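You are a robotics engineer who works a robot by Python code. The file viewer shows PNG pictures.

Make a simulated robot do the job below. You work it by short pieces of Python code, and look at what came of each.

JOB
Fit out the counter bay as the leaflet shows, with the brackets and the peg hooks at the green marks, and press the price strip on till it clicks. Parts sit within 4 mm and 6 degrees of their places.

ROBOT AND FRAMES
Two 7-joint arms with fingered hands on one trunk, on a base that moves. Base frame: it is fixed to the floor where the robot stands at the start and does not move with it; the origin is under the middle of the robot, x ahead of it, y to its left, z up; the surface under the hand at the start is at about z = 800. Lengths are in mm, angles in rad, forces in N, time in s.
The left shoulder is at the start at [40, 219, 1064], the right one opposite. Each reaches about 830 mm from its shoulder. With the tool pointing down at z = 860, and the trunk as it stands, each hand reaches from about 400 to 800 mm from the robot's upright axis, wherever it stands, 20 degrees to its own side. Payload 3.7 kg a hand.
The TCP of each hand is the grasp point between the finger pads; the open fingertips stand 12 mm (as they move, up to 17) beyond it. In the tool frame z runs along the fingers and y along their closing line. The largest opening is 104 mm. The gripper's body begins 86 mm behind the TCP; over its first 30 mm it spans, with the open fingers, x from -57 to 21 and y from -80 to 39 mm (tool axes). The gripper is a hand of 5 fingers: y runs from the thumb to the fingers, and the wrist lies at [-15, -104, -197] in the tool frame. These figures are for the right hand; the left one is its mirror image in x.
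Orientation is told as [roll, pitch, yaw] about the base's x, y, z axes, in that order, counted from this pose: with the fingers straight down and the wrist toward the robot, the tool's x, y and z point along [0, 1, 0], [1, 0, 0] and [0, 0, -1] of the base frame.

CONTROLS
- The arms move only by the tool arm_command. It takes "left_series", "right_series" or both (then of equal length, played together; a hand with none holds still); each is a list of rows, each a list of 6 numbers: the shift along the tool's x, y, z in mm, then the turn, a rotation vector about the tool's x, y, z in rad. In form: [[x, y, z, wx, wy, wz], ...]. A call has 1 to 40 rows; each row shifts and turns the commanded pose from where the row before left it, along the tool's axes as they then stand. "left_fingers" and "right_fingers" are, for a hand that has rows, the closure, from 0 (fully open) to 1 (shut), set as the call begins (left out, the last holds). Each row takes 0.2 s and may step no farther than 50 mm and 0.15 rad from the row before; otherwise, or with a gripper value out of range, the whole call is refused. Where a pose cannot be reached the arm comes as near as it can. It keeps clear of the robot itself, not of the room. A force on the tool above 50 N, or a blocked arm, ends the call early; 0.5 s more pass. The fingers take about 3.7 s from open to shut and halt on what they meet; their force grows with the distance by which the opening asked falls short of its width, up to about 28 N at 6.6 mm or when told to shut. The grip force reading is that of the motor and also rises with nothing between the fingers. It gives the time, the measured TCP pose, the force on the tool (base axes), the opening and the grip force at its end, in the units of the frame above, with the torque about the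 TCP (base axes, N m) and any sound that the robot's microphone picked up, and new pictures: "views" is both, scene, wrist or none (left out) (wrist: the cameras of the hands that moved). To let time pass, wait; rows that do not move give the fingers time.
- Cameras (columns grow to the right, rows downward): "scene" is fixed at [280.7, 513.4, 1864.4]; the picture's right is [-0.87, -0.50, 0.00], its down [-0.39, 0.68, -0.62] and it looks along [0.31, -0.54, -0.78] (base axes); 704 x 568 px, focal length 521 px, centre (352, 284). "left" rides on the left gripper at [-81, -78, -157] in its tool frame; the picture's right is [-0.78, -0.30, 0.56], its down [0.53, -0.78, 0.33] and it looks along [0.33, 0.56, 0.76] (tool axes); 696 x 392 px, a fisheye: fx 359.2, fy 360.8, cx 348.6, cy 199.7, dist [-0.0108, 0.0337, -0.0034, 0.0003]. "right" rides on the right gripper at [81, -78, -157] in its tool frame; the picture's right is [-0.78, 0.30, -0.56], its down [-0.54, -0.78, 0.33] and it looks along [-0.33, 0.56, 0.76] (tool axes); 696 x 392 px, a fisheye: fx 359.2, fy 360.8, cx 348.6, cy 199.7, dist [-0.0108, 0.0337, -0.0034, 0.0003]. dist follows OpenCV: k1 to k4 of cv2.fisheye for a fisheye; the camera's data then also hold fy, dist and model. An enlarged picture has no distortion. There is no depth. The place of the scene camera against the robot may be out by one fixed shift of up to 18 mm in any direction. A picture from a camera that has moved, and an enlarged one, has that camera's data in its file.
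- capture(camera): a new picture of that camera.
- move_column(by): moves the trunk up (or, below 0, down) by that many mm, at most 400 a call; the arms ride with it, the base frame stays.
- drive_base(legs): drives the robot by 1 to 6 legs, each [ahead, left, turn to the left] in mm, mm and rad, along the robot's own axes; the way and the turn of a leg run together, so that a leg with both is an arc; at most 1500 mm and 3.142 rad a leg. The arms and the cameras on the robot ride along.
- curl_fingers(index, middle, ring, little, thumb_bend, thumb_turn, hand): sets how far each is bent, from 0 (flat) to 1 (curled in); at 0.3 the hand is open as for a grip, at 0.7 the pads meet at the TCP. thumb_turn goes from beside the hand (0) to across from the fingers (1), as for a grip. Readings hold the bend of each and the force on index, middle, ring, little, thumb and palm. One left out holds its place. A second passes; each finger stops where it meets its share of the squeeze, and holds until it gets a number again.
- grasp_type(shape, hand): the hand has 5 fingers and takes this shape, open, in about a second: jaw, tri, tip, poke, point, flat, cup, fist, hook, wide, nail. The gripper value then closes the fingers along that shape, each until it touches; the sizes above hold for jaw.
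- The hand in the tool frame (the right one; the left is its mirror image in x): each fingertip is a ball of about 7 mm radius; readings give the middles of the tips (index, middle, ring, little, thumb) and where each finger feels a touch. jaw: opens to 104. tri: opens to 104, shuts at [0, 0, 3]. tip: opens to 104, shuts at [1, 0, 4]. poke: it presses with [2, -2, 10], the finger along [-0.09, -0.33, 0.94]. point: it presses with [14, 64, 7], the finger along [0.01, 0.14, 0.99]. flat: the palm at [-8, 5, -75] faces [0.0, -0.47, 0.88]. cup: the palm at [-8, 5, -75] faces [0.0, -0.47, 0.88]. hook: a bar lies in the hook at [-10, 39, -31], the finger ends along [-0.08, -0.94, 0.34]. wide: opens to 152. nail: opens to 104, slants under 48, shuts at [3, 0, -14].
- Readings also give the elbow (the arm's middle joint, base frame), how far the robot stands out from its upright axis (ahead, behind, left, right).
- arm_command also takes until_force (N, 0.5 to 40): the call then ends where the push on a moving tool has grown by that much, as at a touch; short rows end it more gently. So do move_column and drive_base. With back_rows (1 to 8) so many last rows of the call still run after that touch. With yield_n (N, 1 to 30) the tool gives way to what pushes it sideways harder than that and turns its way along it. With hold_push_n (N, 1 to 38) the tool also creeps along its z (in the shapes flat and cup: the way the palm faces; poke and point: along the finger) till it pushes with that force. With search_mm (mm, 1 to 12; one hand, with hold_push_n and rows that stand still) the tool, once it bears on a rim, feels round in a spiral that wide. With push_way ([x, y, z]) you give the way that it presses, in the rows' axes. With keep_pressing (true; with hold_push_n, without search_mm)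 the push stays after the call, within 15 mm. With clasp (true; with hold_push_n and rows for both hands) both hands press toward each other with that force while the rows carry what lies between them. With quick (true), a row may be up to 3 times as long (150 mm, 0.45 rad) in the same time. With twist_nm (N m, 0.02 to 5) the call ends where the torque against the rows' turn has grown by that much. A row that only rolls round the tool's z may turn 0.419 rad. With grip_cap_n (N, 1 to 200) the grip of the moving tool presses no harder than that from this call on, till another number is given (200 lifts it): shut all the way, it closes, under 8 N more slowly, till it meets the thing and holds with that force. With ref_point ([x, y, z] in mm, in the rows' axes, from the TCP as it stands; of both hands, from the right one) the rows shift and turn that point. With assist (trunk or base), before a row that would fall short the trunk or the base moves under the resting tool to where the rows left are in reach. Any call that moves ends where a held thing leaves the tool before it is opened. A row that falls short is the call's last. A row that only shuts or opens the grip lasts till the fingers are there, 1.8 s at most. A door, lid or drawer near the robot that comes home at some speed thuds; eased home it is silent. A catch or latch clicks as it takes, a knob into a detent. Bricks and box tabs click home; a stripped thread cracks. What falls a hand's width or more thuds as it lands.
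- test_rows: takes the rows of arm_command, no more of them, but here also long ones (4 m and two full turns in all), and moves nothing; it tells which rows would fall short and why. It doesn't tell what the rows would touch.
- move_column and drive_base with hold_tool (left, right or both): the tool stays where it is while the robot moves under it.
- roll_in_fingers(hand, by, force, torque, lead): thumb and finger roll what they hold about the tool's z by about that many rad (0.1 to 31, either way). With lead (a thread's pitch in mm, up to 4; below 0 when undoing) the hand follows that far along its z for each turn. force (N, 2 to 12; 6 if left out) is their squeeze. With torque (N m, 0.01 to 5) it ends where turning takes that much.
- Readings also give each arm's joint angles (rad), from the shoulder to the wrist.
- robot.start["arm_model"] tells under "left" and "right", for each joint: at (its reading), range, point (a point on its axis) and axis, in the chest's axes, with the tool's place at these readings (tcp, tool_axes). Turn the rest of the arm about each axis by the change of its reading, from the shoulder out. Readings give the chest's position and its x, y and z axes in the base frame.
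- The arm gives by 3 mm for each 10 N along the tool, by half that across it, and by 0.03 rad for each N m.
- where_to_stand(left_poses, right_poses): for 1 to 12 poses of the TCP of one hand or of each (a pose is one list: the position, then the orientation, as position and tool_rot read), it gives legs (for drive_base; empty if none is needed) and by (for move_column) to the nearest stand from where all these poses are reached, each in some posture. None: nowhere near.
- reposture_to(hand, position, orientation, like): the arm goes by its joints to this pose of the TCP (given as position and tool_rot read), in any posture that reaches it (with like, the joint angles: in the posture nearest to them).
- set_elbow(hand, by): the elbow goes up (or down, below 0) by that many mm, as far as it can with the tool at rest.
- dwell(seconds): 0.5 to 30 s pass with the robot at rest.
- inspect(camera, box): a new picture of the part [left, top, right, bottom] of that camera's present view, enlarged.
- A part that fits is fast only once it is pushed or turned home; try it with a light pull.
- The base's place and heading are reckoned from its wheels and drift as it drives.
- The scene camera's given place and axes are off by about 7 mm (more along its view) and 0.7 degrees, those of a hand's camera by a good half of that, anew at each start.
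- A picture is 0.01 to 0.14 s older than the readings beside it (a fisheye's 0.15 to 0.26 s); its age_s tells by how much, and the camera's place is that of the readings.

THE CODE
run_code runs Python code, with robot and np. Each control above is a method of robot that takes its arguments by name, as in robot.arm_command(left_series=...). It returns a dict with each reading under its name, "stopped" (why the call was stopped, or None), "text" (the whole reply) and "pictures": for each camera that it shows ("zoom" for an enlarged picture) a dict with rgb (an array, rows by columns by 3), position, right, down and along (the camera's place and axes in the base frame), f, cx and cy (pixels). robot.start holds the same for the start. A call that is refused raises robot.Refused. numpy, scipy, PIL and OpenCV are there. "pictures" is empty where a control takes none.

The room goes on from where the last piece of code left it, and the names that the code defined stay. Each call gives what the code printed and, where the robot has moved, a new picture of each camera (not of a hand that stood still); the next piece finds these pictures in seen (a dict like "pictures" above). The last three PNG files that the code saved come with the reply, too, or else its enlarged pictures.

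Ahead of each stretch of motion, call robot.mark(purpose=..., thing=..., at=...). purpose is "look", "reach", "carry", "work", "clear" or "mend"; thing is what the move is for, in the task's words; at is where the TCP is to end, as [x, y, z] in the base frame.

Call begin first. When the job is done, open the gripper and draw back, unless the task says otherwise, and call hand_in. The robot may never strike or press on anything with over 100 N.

Request:
begin()

```text
The code runs in /workdir/runs/start0.
time_s: 0.0
left_position: [294.8, 10.4, 1315.9]
left_tool_rot: [0.0, 0.001, 0.0]
left_wrist_force: [-0.3, 0.1, -0.1]
left_torque: [0.02, 0.0, -0.01]
left_width: 103.6
left_finger_force: 0.1
left_shape: jaw
left_bend: [0.3, 0.3, 0.3, 0.3, 0.3, 0.97]
left_finger forces: [0.1, 0.1, 0.1, 0.1, 0.0, 0.1]
left_fingertips: [[-6.4, 58.2, 2.9], [11.2, 58.6, 3.7], [28.4, 60.3, -0.1], [42.7, 57.1, -19.6], [0.0, -58.8, 1.8]]
left_joint angles: [2.656, 0.209, -1.306, 1.286, 1.922, -2.011, 1.216]
left_elbow: [185.1, 267.6, 1343.8]
right_position: [373.7, -324.5, 1201.5]
right_tool_rot: [0.0, 0.0, -0.001]
right_wrist_force: [-0.3, -0.2, 0.6]
right_torque: [0.0, 0.0, -0.01]
right_width: 103.6
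right_finger_force: 0.1
right_shape: jaw
right_bend: [0.3, 0.3, 0.3, 0.3, 0.3, 0.97]
right_finger forces: [0.0, 0.1, 0.0, 0.0, 0.1, 0.1]
right_fingertips: [[6.5, 58.0, 3.6], [-11.2, 58.7, 3.7], [-28.3, 58.5, -0.5], [-43.0, 57.2, -18.9], [-0.2, -58.9, 1.5]]
right_joint angles: [2.196, 1.073, -1.108, 1.74, 1.639, -2.011, 0.679]
right_elbow: [173.0, -488.3, 1167.7]
trunk travel left (down, up): [-301.0, 170.0]
robot x, y, heading: [1.6, 0.6, -0.005]
stands out: [450.0, 399.0, 337.0, 565.0]
chest position: [-0.1, -1.2, 1064.2]
chest axes: [[1.0, 0.0, -0.0004], [0.0, 1.0, 0.0015], [0.0004, -0.0015, 1.0]]
at 0 s; pictures: scene, right, left
```

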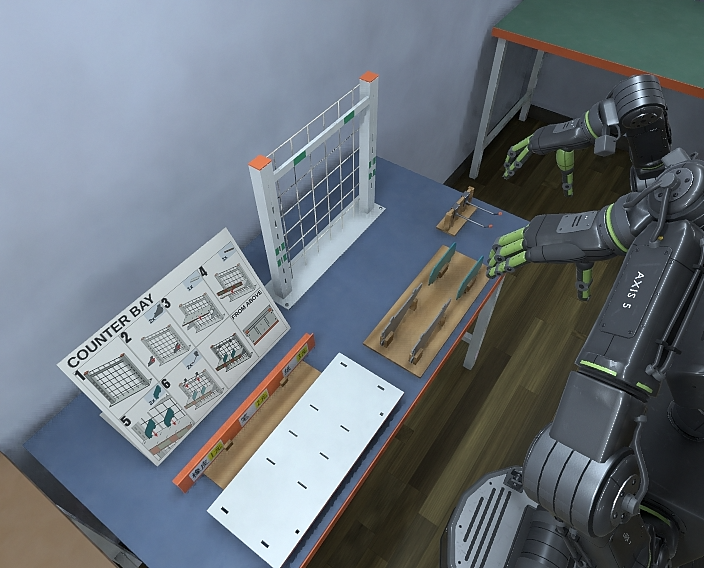

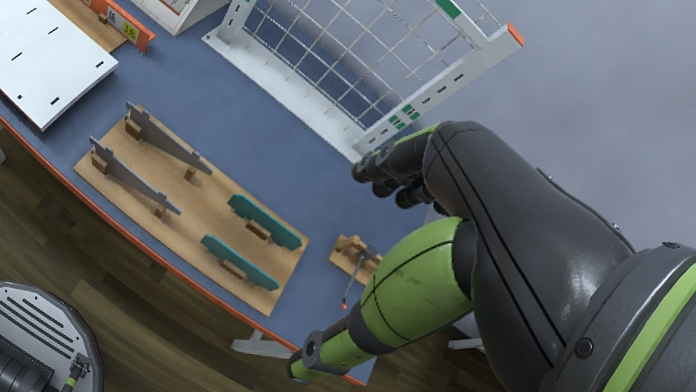

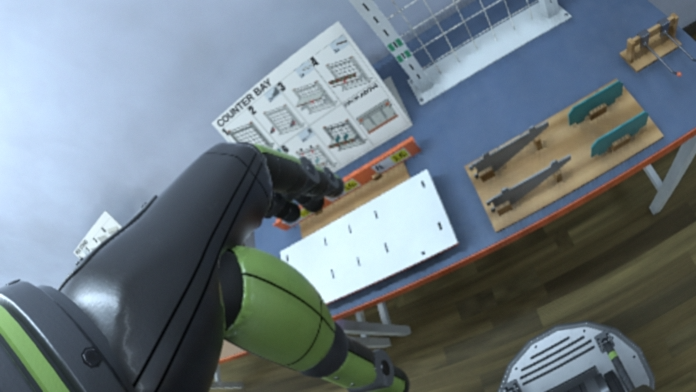

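```python
from PIL import Image
import cv2, json
print(robot.start.keys())
print({k:(v if k!='rgb' else v.shape) for k,v in robot.start['pictures']['scene'].items()})
def save(p,name):
    Image.fromarray(np.asarray(p['rgb']).astype(np.uint8)).save(name)
r=robot.inspect(camera='scene',box=[50,220,300,470])
print(r['text'])
print({k:(v if k!='rgb' else v.shape) for k,v in r['pictures']['zoom'].items()})
```

```text
dict_keys(['stopped', 'text', 'time_s', 'left_position', 'left_tool_rot', 'left_wrist_force', 'left_torque', 'left_width', 'left_finger_force', 'left_shape', 'left_bend', 'left_finger forces', 'left_fingertips', 'left_joint angles', 'left_elbow', 'right_position', 'right_tool_rot', 'right_wrist_force', 'right_torque', 'right_width', 'right_finger_force', 'right_shape', 'right_bend', 'right_finger forces', 'right_fingertips', 'right_joint angles', 'right_elbow', 'trunk travel left (down, up)', 'robot x, y, heading', 'stands out', 'chest position', 'chest axes', 'pictures', 'arm_model'])
{'position': array([ 280.7,  513.4, 1864.4]), 'right': array([-0.8654, -0.5011,  0.    ]), 'down': array([-0.392 ,  0.677 , -0.6229]), 'along': array([ 0.3122, -0.5391, -0.7823]), 'f': 521.0, 'cx': 352.0, 'cy': 284.0, 'age_s': 0.028, 'rgb': (568, 704, 3)}
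2.27 times; it has an f, cx and cy of its own
{'position': array([ 280.7,  513.4, 1864.4]), 'right': array([-0.8654, -0.5011,  0.    ]), 'down': array([-0.392 ,  0.677 , -0.6229]), 'along': array([ 0.3122, -0.5391, -0.7823]), 'f': 1183.8, 'cx': 754.1, 'cy': 145.4, 'age_s': 0.028, 'rgb': (568, 704, 3)}
at 0 s; pictures: 002_zoom.png
```

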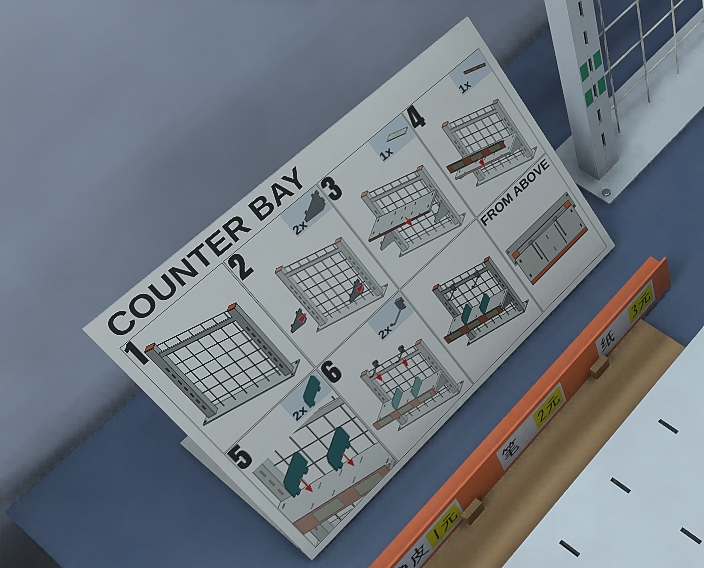

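```python
def zoom(cam,box,name=None):
    r=robot.inspect(camera=cam,box=[int(b) for b in box])
    p=r['pictures']['zoom']
    if name: save(p,name)
    return p
Z={}
Z['l1']=zoom('scene',[190,230,300,320],'a.png')
Z['l2']=zoom('scene',[190,290,300,380],'b.png')
Z['l3']=zoom('scene',[110,370,220,460],'c.png')
```

```text
at 0 s; pictures: a.png, b.png, c.png
```

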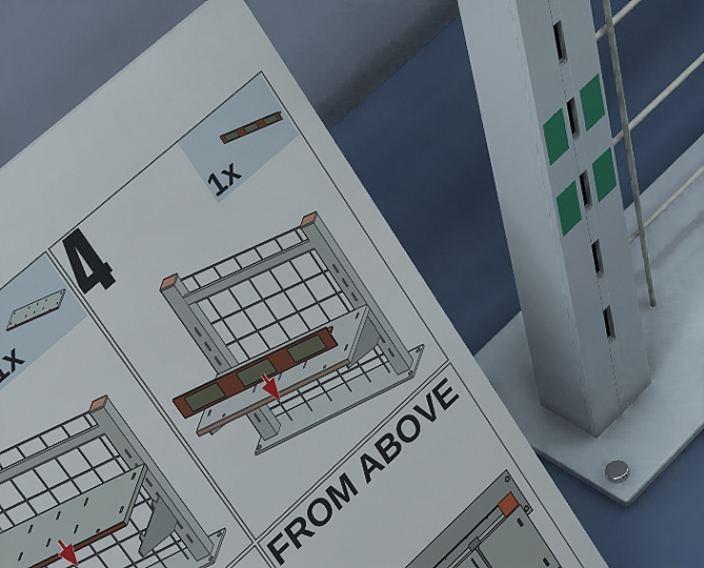

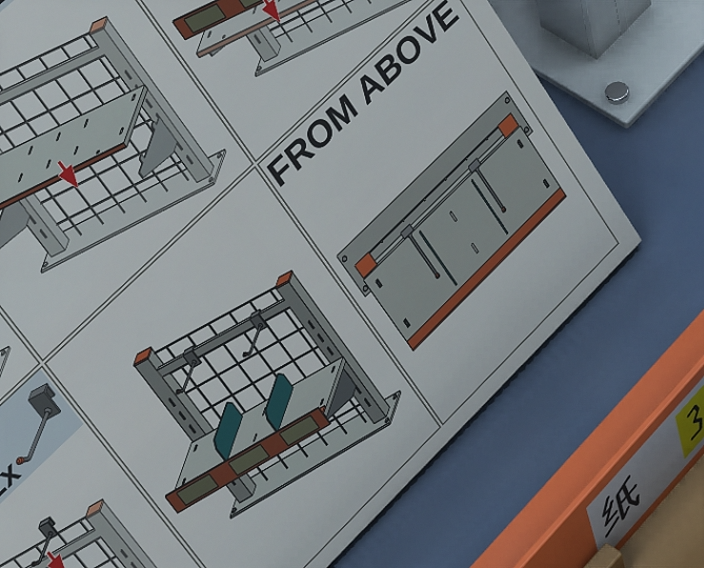

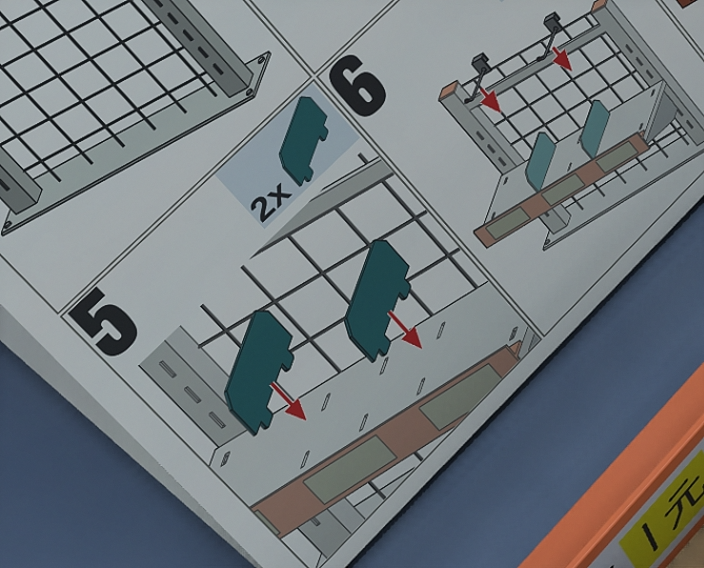

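```python
Z['l4']=zoom('scene',[120,290,230,380],'a.png')
Z['l5']=zoom('scene',[150,340,260,430],'b.png')
Z['l6']=zoom('scene',[150,260,260,350],'c.png')
```

```text
at 0 s; pictures: a.png, b.png, c.png
```

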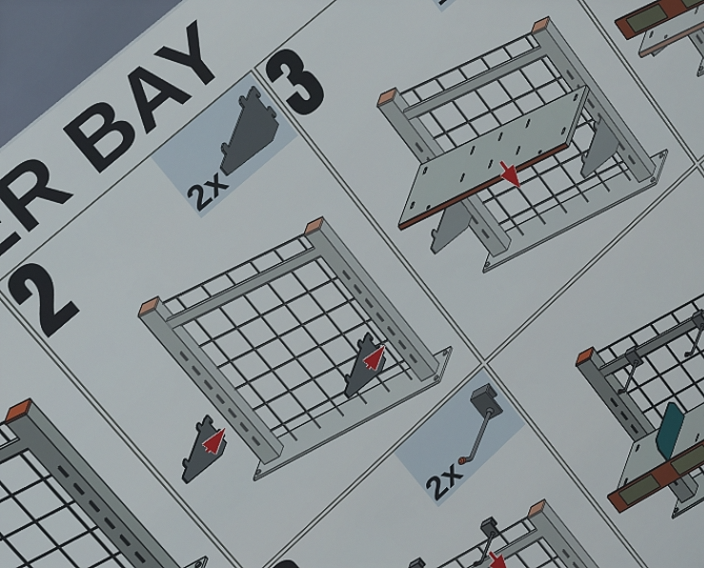

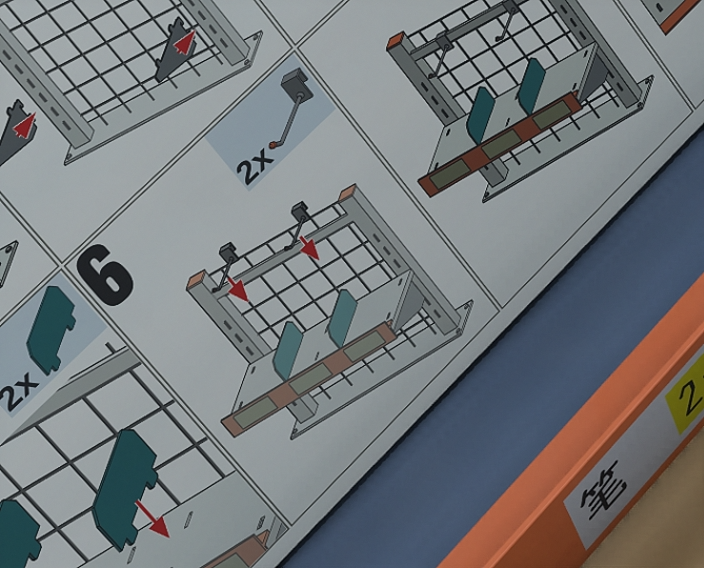

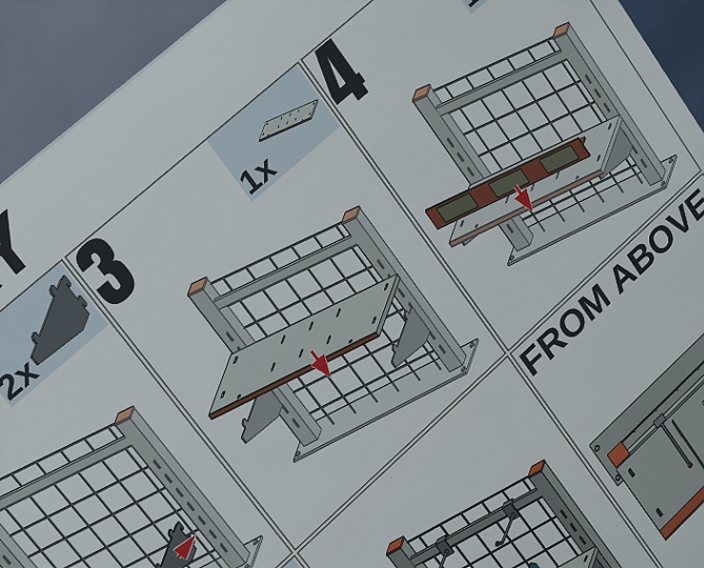

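```python
Z['br']=zoom('scene',[360,270,480,380],'a.png')
Z['dv']=zoom('scene',[410,225,510,315],'b.png')
Z['hk']=zoom('scene',[425,175,515,245],'c.png')
```

```text
at 0 s; pictures: a.png, b.png, c.png
```

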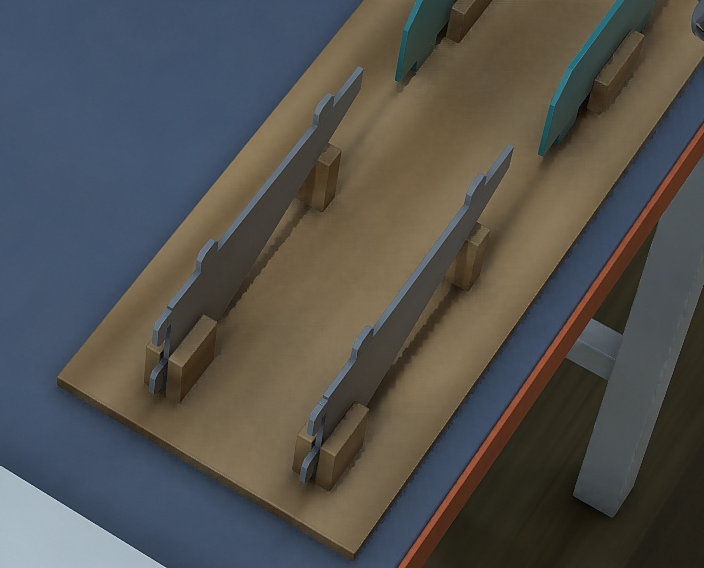

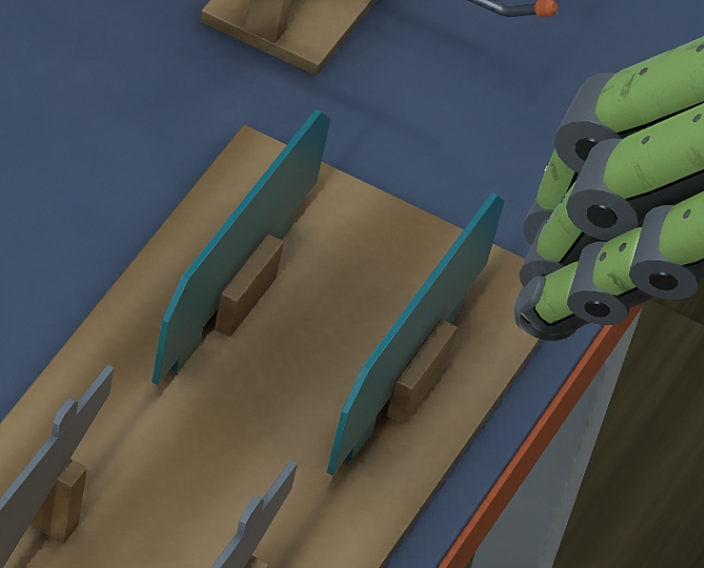

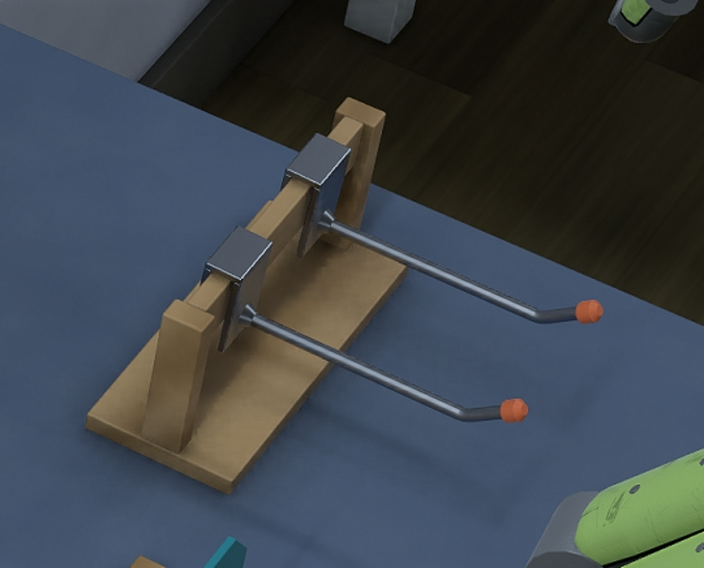

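```python
Z['sh']=zoom('scene',[160,320,420,568],'a.png')
Z['st1']=zoom('scene',[160,430,260,520],'b.png')
Z['st2']=zoom('scene',[260,320,360,410],'c.png')
```

```text
at 0 s; pictures: a.png, b.png, c.png
```

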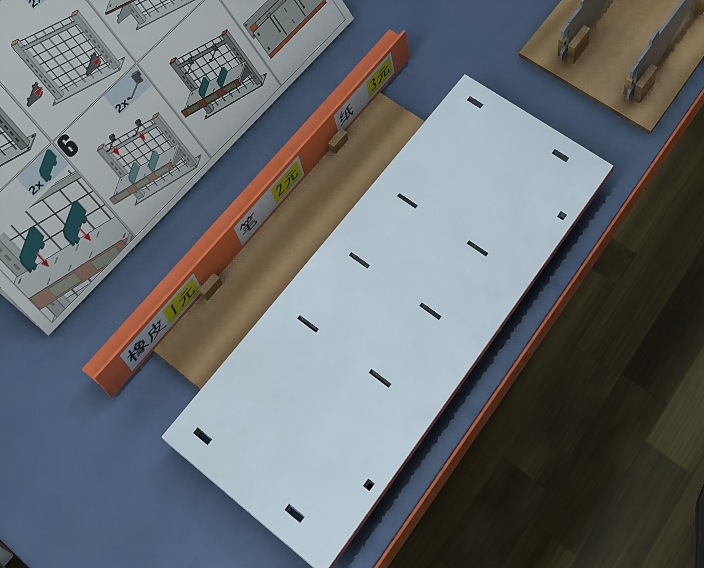

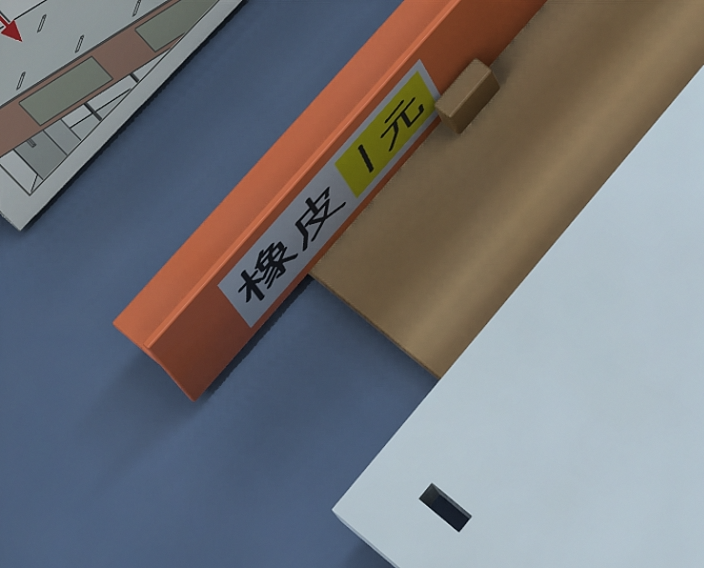

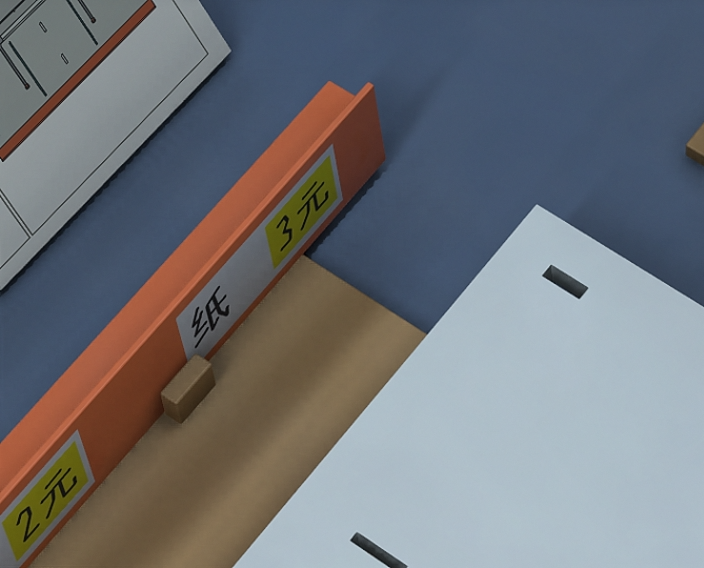

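```python
Z['rbr']=zoom('right',[60,90,240,230],'a.png')
Z['rdv']=zoom('right',[180,180,400,320],'b.png')
Z['rsh']=zoom('right',[0,0,200,140],'c.png')
```

```text
at 0 s; pictures: a.png, b.png, c.png
```

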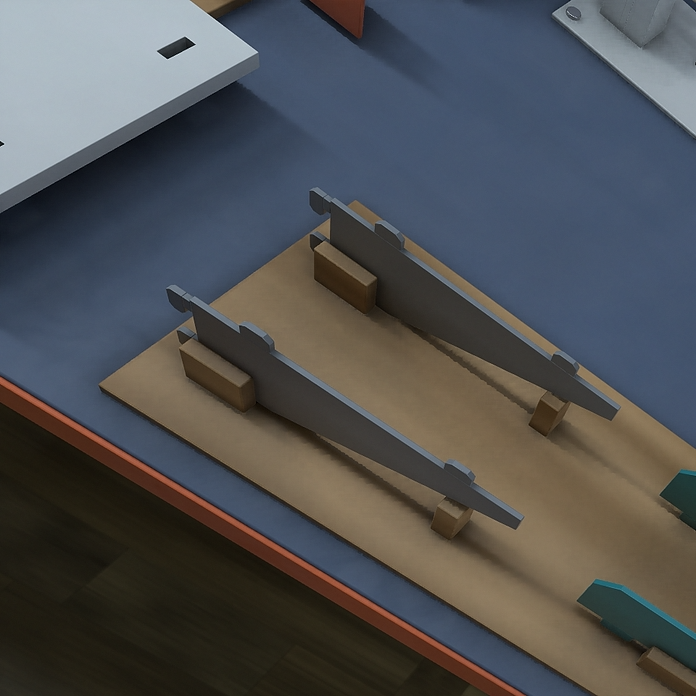

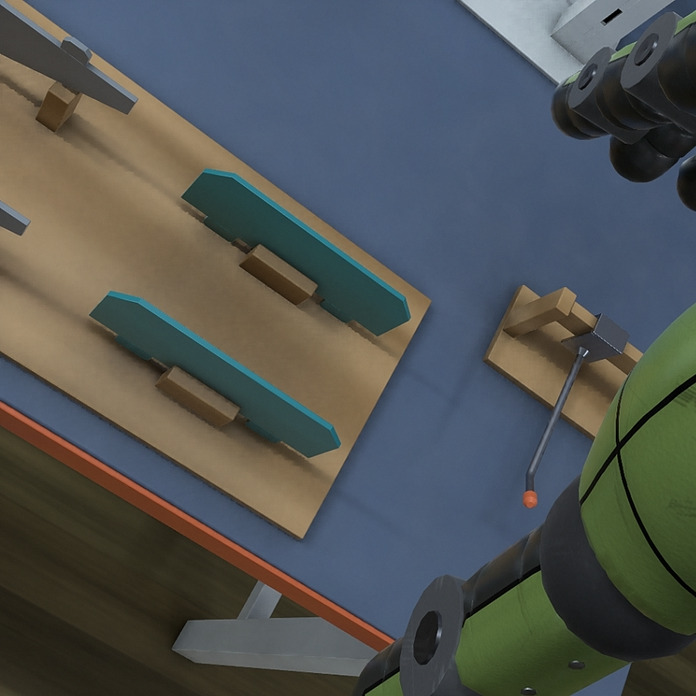

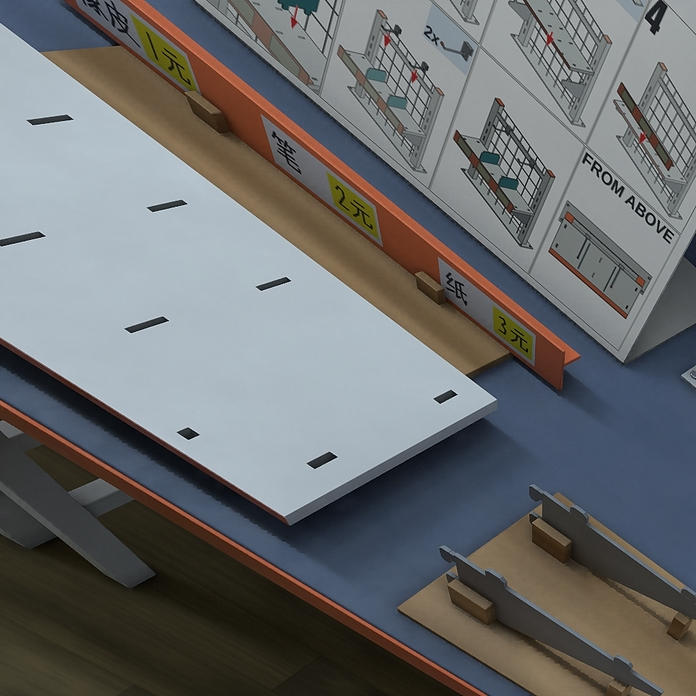

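```python
Z['bay']=zoom('scene',[230,60,400,320],'a.png')
Z['rbay']=zoom('right',[320,60,460,180],'b.png')
Z['lbay']=zoom('left',[340,0,480,120],'c.png')
```

```text
at 0 s; pictures: a.png, b.png, c.png
```

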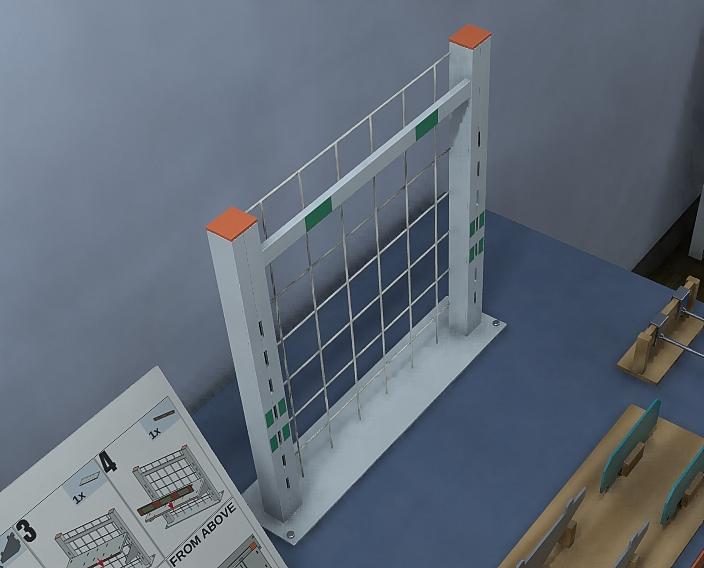

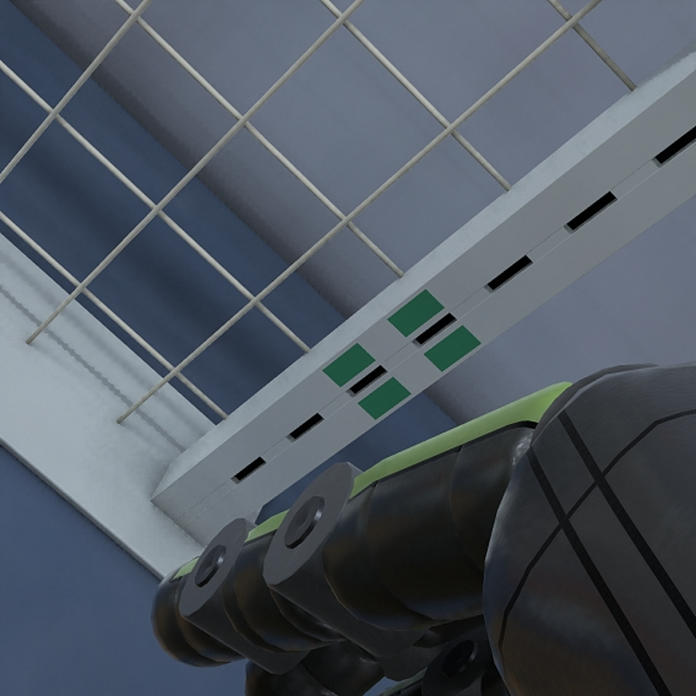

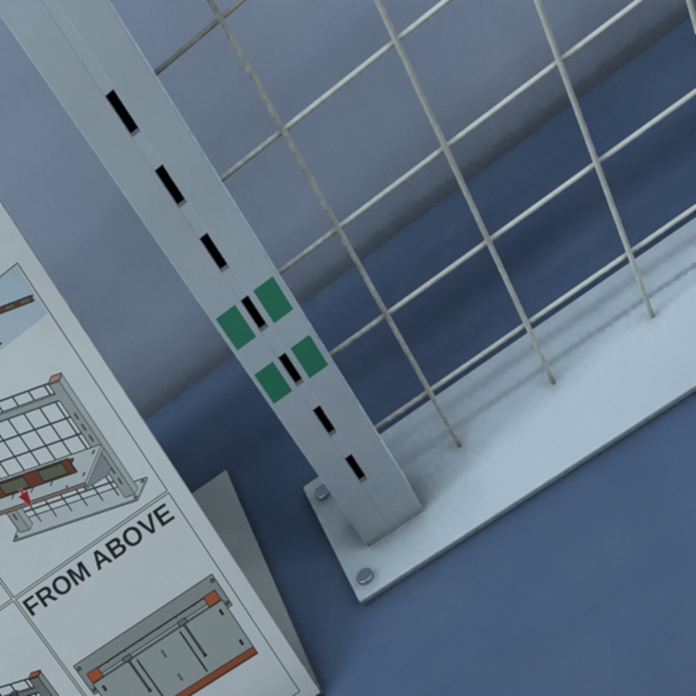

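```python
Z['lsh']=zoom('left',[265,120,475,320],'a.png')
Z['lbr']=zoom('left',[455,105,595,240],'b.png')
Z['lhk']=zoom('left',[560,0,696,170],'c.png')
print(json.dumps(robot.start['arm_model'],default=lambda o:np.asarray(o).tolist()))
```

```text
{"left": {"at": [2.65657, 0.20892, -1.30586, 1.28701, 1.92091, -2.0101, 1.21719], "range": [[-1.15192, 2.96706], [-0.40143, 2.56563], [-2.56563, 2.56563], [0.03491, 2.51327], [-2.86234, 2.86234], [-2.00713, 2.00713], [-3.00197, 3.00197]], "point": [[39.5, 152.3, 0.4], [39.5, 220.8, 0.3], [82.9, 240.7, 82.6], [181.3, 268.1, 280.7], [190.4, 198.0, 345.4], [189.3, 29.3, 451.1], [222.4, 29.2, 407.2]], "axis": [[0.0, -1.0, 0.0015], [-0.8849, 0.0007, 0.4659], [-0.4557, -0.2088, -0.8653], [0.8793, -0.2567, -0.4012], [0.0052, 0.8474, -0.5309], [-0.7489, -0.3484, -0.5636], [-0.6019, 0.0021, 0.7986]], "slides": [false, false, false, false, false, false, false], "tcp": [293.8, 13.8, 253.9], "tool_axes": [[-0.0006, 1.0, -0.003], [1.0, 0.0006, 0.0001], [0.0001, -0.003, -1.0]]}, "right": {"at": [2.19545, 1.07303, -1.10811, 1.74044, 1.63956, -2.01062, 0.67893], "range": [[-1.15192, 2.96706], [-0.40143, 2.56563], [-2.56563, 2.56563], [0.03491, 2.51327], [-2.86234, 2.86234], [-2.00713, 2.00713], [-3.00197, 3.00197]], "point": [[39.5, -149.0, 0.8], [39.5, -217.5, 0.9], [76.4, -301.1, 27.7], [169.9, -487.5, 106.4], [207.4, -449.9, 186.2], [268.3, -336.3, 337.9], [301.4, -336.4, 294.0]], "axis": [[0.0, -1.0, 0.0015], [0.5852, -0.0013, -0.8109], [0.3872, -0.8782, 0.2808], [-0.8417, -0.2123, 0.4965], [0.3056, 0.5707, 0.7622], [0.502, -0.7768, 0.3804], [0.602, -0.002, -0.7985]], "slides": [false, false, false, false, false, false, false], "tcp": [372.8, -321.8, 140.6], "tool_axes": [[-0.0007, 1.0, -0.003], [1.0, 0.0007, 0.0002], [0.0002, -0.003, -1.0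]]}}
at 0 s; pictures: a.png, b.png, c.png
```

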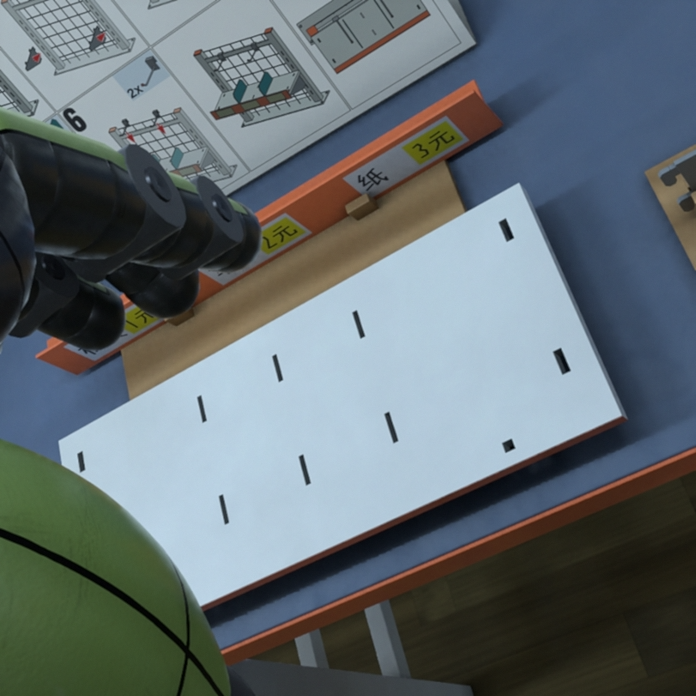

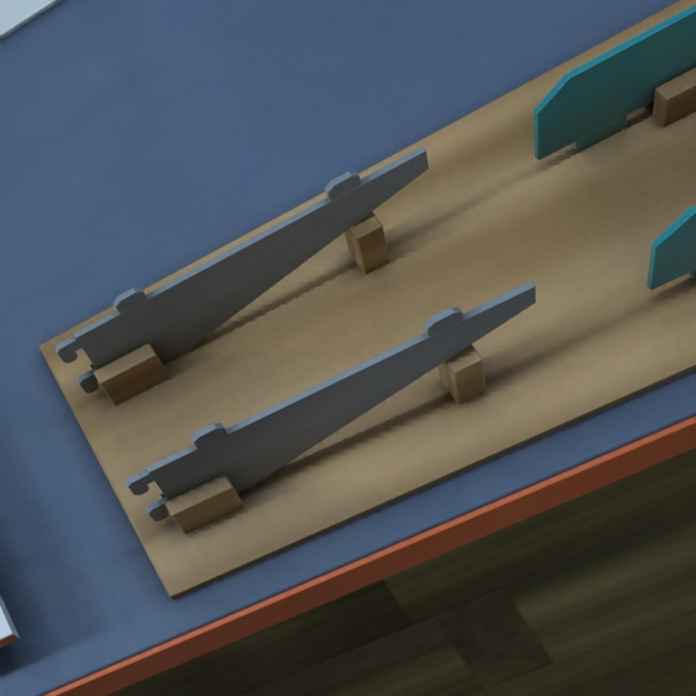

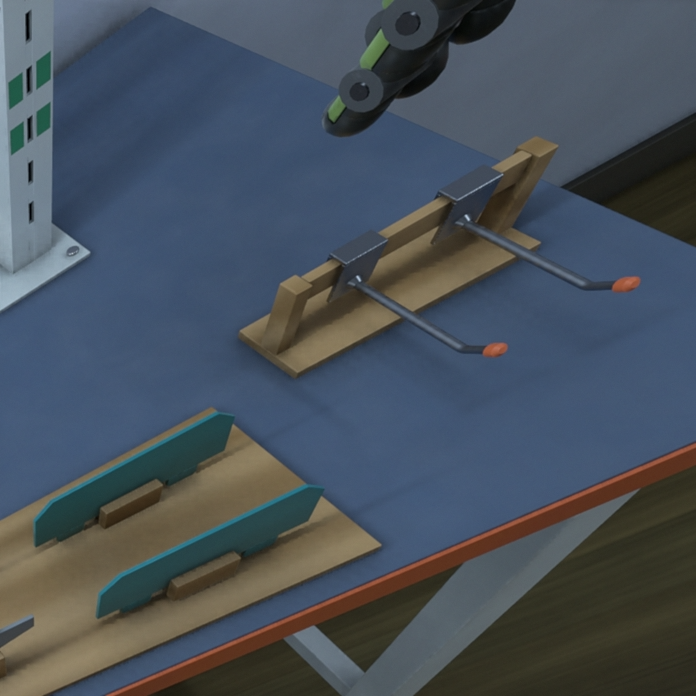

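```python
from scipy.spatial.transform import Rotation as Rot
from scipy.optimize import least_squares
from scipy import ndimage as ndi
np.set_printoptions(precision=2,suppress=True,linewidth=160)
for k in Z:
    Z[k]['cam']='right' if k in('rbr','rdv','rsh','rbay') else 'left' if k in('lbay','lsh','lbr','lhk') else 'scene'
def zoom(cam,box,name=None):
    r=robot.inspect(camera=cam,box=[int(round(b)) for b in box])
    p=r['pictures']['zoom']; p['cam']=cam
    if name: save(p,name)
    return p
CAL={c:np.zeros(6) for c in ('scene','left','right')}
def campose(p,cal=None):
    cal=(cal or CAL)[p['cam']]
    R=np.array([p['right'],p['down'],p['along']],float).T
    u,s,vt=np.linalg.svd(R);R=u@vt
    return np.array(p['position'],float)+R@cal[:3], R@Rot.from_rotvec(cal[3:]).as_matrix()
def pixdir(p,uv):
    x=(uv[0]-p['cx'])/p['f'];y=(uv[1]-p['cy'])/p.get('fy',p['f'])
    if 'dist' in p and p['dist'] is not None:
        k=p['dist'];td=np.hypot(x,y);t=td
        for i in range(10):
            t=td/(1+k[0]*t**2+k[1]*t**4+k[2]*t**6+k[3]*t**8)
        d=np.array([np.sin(t)*x/max(td,1e-9),np.sin(t)*y/max(td,1e-9),np.cos(t)])
    else: d=np.array([x,y,1.])
    return d/np.linalg.norm(d)
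def ray(p,uv,cal=None):
    c,R=campose(p,cal);return c,R@pixdir(p,uv)
def proj(p,X,cal=None):
    c,R=campose(p,cal);q=(np.asarray(X,float)-c)@R
    if 'dist' in p and p['dist'] is not None:
        k=p['dist'];r=np.hypot(q[...,0],q[...,1]);t=np.arctan2(r,q[...,2]);td=t*(1+k[0]*t**2+k[1]*t**4+k[2]*t**6+k[3]*t**8)
        x=q[...,0]/r*td;y=q[...,1]/r*td
    else: x=q[...,0]/q[...,2];y=q[...,1]/q[...,2]
    return np.stack([x*p['f']+p['cx'],y*p.get('fy',p['f'])+p['cy']],-1)
def onplane(p,uv,n,d):
    c,v=ray(p,uv);n=np.array(n,float);return c+v*(d-n@c)/(n@v)
def onz(p,uv,z): return onplane(p,uv,[0,0,1],z)
def tri(*obs):
    A=np.zeros((3,3));b=np.zeros(3);rs=[]
    for k,uv in obs:
        c,v=ray(Z[k] if isinstance(k,str) else k,uv);M=np.eye(3)-np.outer(v,v);A+=M;b+=M@c;rs.append((M,c))
    X=np.linalg.solve(A,b)
    return X,np.array([np.linalg.norm(M@(X-c)) for M,c in rs])
for k in ('rbr','lsh'): print({a:b for a,b in Z[k].items() if a!='rgb'})
print({a:b for a,b in robot.start['pictures']['right'].items() if a!='rgb'})
print('shelf back right',tri(('st2',(537,205)),('rsh',(497,401)),('lsh',(520,183))))
print('shelf front right',tri(('sh',(612,166)),('rsh',(286,515)),('lsh',(623,416))))
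print('shelf back left',tri(('st1',(332,510)),('lsh',(58,442))))
print('br1 tip',tri(('br',(511,146)),('rbr',(521,517)),('lbr',(533,285))))
print('br2 tip',tri(('br',(360,68)),('rbr',(618,406)),('lbr',(425,149))))
print('hook tip',tri(('hk',(514,410)),('rdv',(530,498)),('lhk',(495,349))))
print('hook tip2',tri(('hk',(589,311)),('lhk',(625,284))))
print('slot L up',tri(('l1',(572,117)),('lbay',(253,312))))
print('slot L lo',tri(('l1',(586,189)),('lbay',(290,367))))
print('slot R up',tri(('bay',(477,224)),('rbay',(435,328)),('lhk',(29,80))))
print('slot R lo',tri(('bay',(476,250)),('rbay',(368,379)),('lhk',(30,127))))
```

```text
{'position': array([ 296.3, -245.1, 1359.4]), 'right': array([ 0.3 , -0.78,  0.56]), 'down': array([-0.78, -0.54, -0.33]), 'along': array([ 0.56, -0.33, -0.76]), 'f': 921.3, 'cx': 984.0, 'cy': 484.5, 'age_s': 0.197, 'cam': 'right'}
{'position': array([ 216.4,  -70.6, 1472.9]), 'right': array([-0.3 , -0.78, -0.56]), 'down': array([-0.78,  0.53, -0.33]), 'along': array([ 0.55,  0.34, -0.76]), 'f': 1106.4, 'cx': 272.8, 'cy': 277.2, 'age_s': 0.197, 'cam': 'left'}
{'position': array([ 296.3, -245.1, 1359.4]), 'right': array([ 0.3 , -0.78,  0.56]), 'down': array([-0.78, -0.54, -0.33]), 'along': array([ 0.56, -0.33, -0.76]), 'f': 359.2, 'cx': 348.6, 'cy': 199.7, 'fy': 360.8, 'dist': array([-0.01,  0.03, -0.  ,  0.  ]), 'model': 'fisheye', 'age_s': 0.197}
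shelf back right (array([610.98,   7.22, 866.75]), array([4.8 , 8.61, 5.11]))
shelf front right (array([445.65,  23.01, 864.98]), array([ 6.06, 10.36,  5.22]))
shelf back left (array([641.93, 414.53, 869.27]), array([0.23, 0.23]))
br1 tip (array([ 451.04, -225.33,  905.57]), array([5.52, 9.22, 4.88]))
br2 tip (array([ 527.  , -231.79,  906.75]), array([4.36, 8.53, 4.87]))
hook tip (array([ 453.53, -494.46,  904.39]), array([4.06, 8.44, 5.02]))
hook tip2 (array([ 441.44, -536.57,  915.24]), array([1.43, 1.43]))
slot L up (array([ 812.28,  -84.46, 1004.82]), array([1.35, 1.35]))
slot L lo (array([811.14, -84.51, 967.44]), array([0.97, 0.97]))
slot R up (array([ 776.24, -445.46, 1010.72]), array([0.77, 4.18, 4.88]))
slot R lo (array([ 776.46, -445.57,  973.03]), array([0.55, 4.71, 4.37]))
at 0 s; pictures: none, as the robot has not moved
```

```python
def full(cam):
    p=robot.capture(camera=cam)['pictures'][cam];p['cam']=cam;return p
F={c:full(c) for c in ('scene','left','right')}
def zoomat(cam,X,half=50,name=None,fp=None):
    fp=fp or F[cam]
    uv=proj(fp,X);H,W=fp['rgb'].shape[:2]
    if not(0<=uv[0]<W and 0<=uv[1]<H): return None
    hx=half*(704/568 if cam=='scene' else 1)
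    u=np.clip(uv[0],hx,W-hx);v=np.clip(uv[1],half,H-half)
    return zoom(cam,[u-hx,v-half,u+hx,v+half],name)
def montage(ims,name,cols=4,labels=None):
    h=max(i.shape[0] for i in ims);w=max(i.shape[1] for i in ims)
    rows=(len(ims)+cols-1)//cols
    M=np.zeros((rows*h,cols*w,3),np.uint8)
    for i,im in enumerate(ims):
        im=np.ascontiguousarray(im).copy()
        if labels: cv2.putText(im,str(labels[i]),(3,14),cv2.FONT_HERSHEY_SIMPLEX,0.45,(255,255,0),1)
        M[(i//cols)*h:(i//cols)*h+im.shape[0],(i%cols)*w:(i%cols)*w+im.shape[1]]=im
    Image.fromarray(M).save(name)
Z['s_topL']=zoom('scene',[240,130,350,220],'a.png')
Z['s_topR']=zoom('scene',[300,60,410,150],'b.png')
Z['r_top']=zoom('right',[420,0,540,110],'c.png')
```

```text
at 0 s; pictures: a.png, b.png, c.png
```

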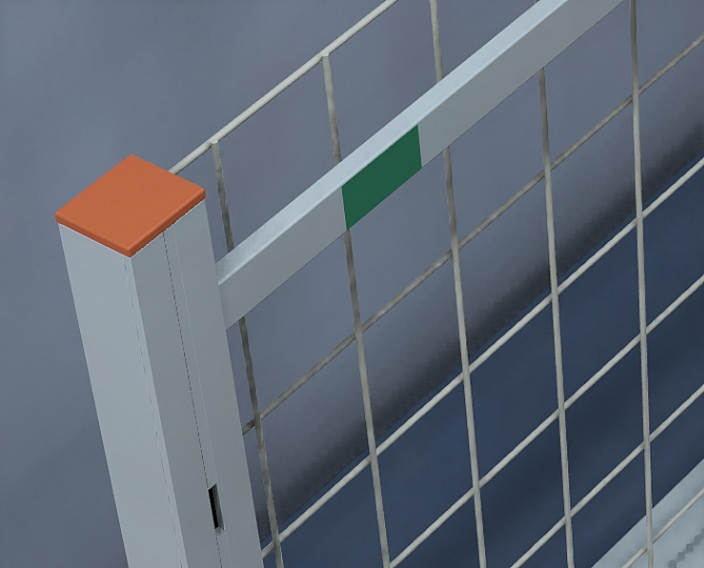

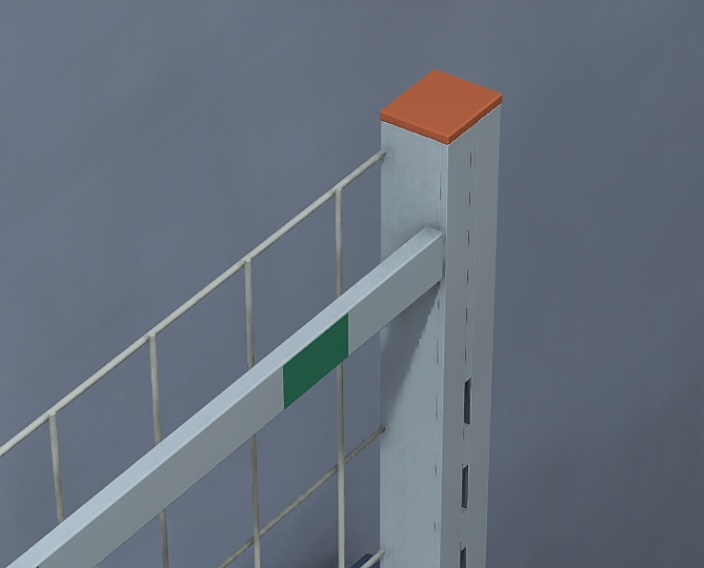

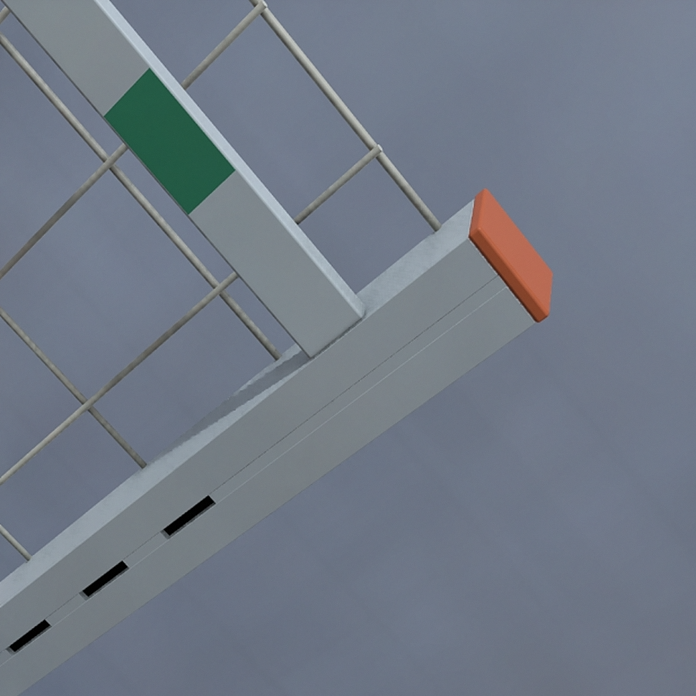

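```python
Z['s_footR']=zoom('scene',[310,140,420,230],'a.png')
Z['r_footL']=zoom('right',[170,0,290,110],'b.png')
Z['l_footR']=zoom('left',[490,0,600,100],'c.png')
```

```text
at 0 s; pictures: a.png, b.png, c.png
```

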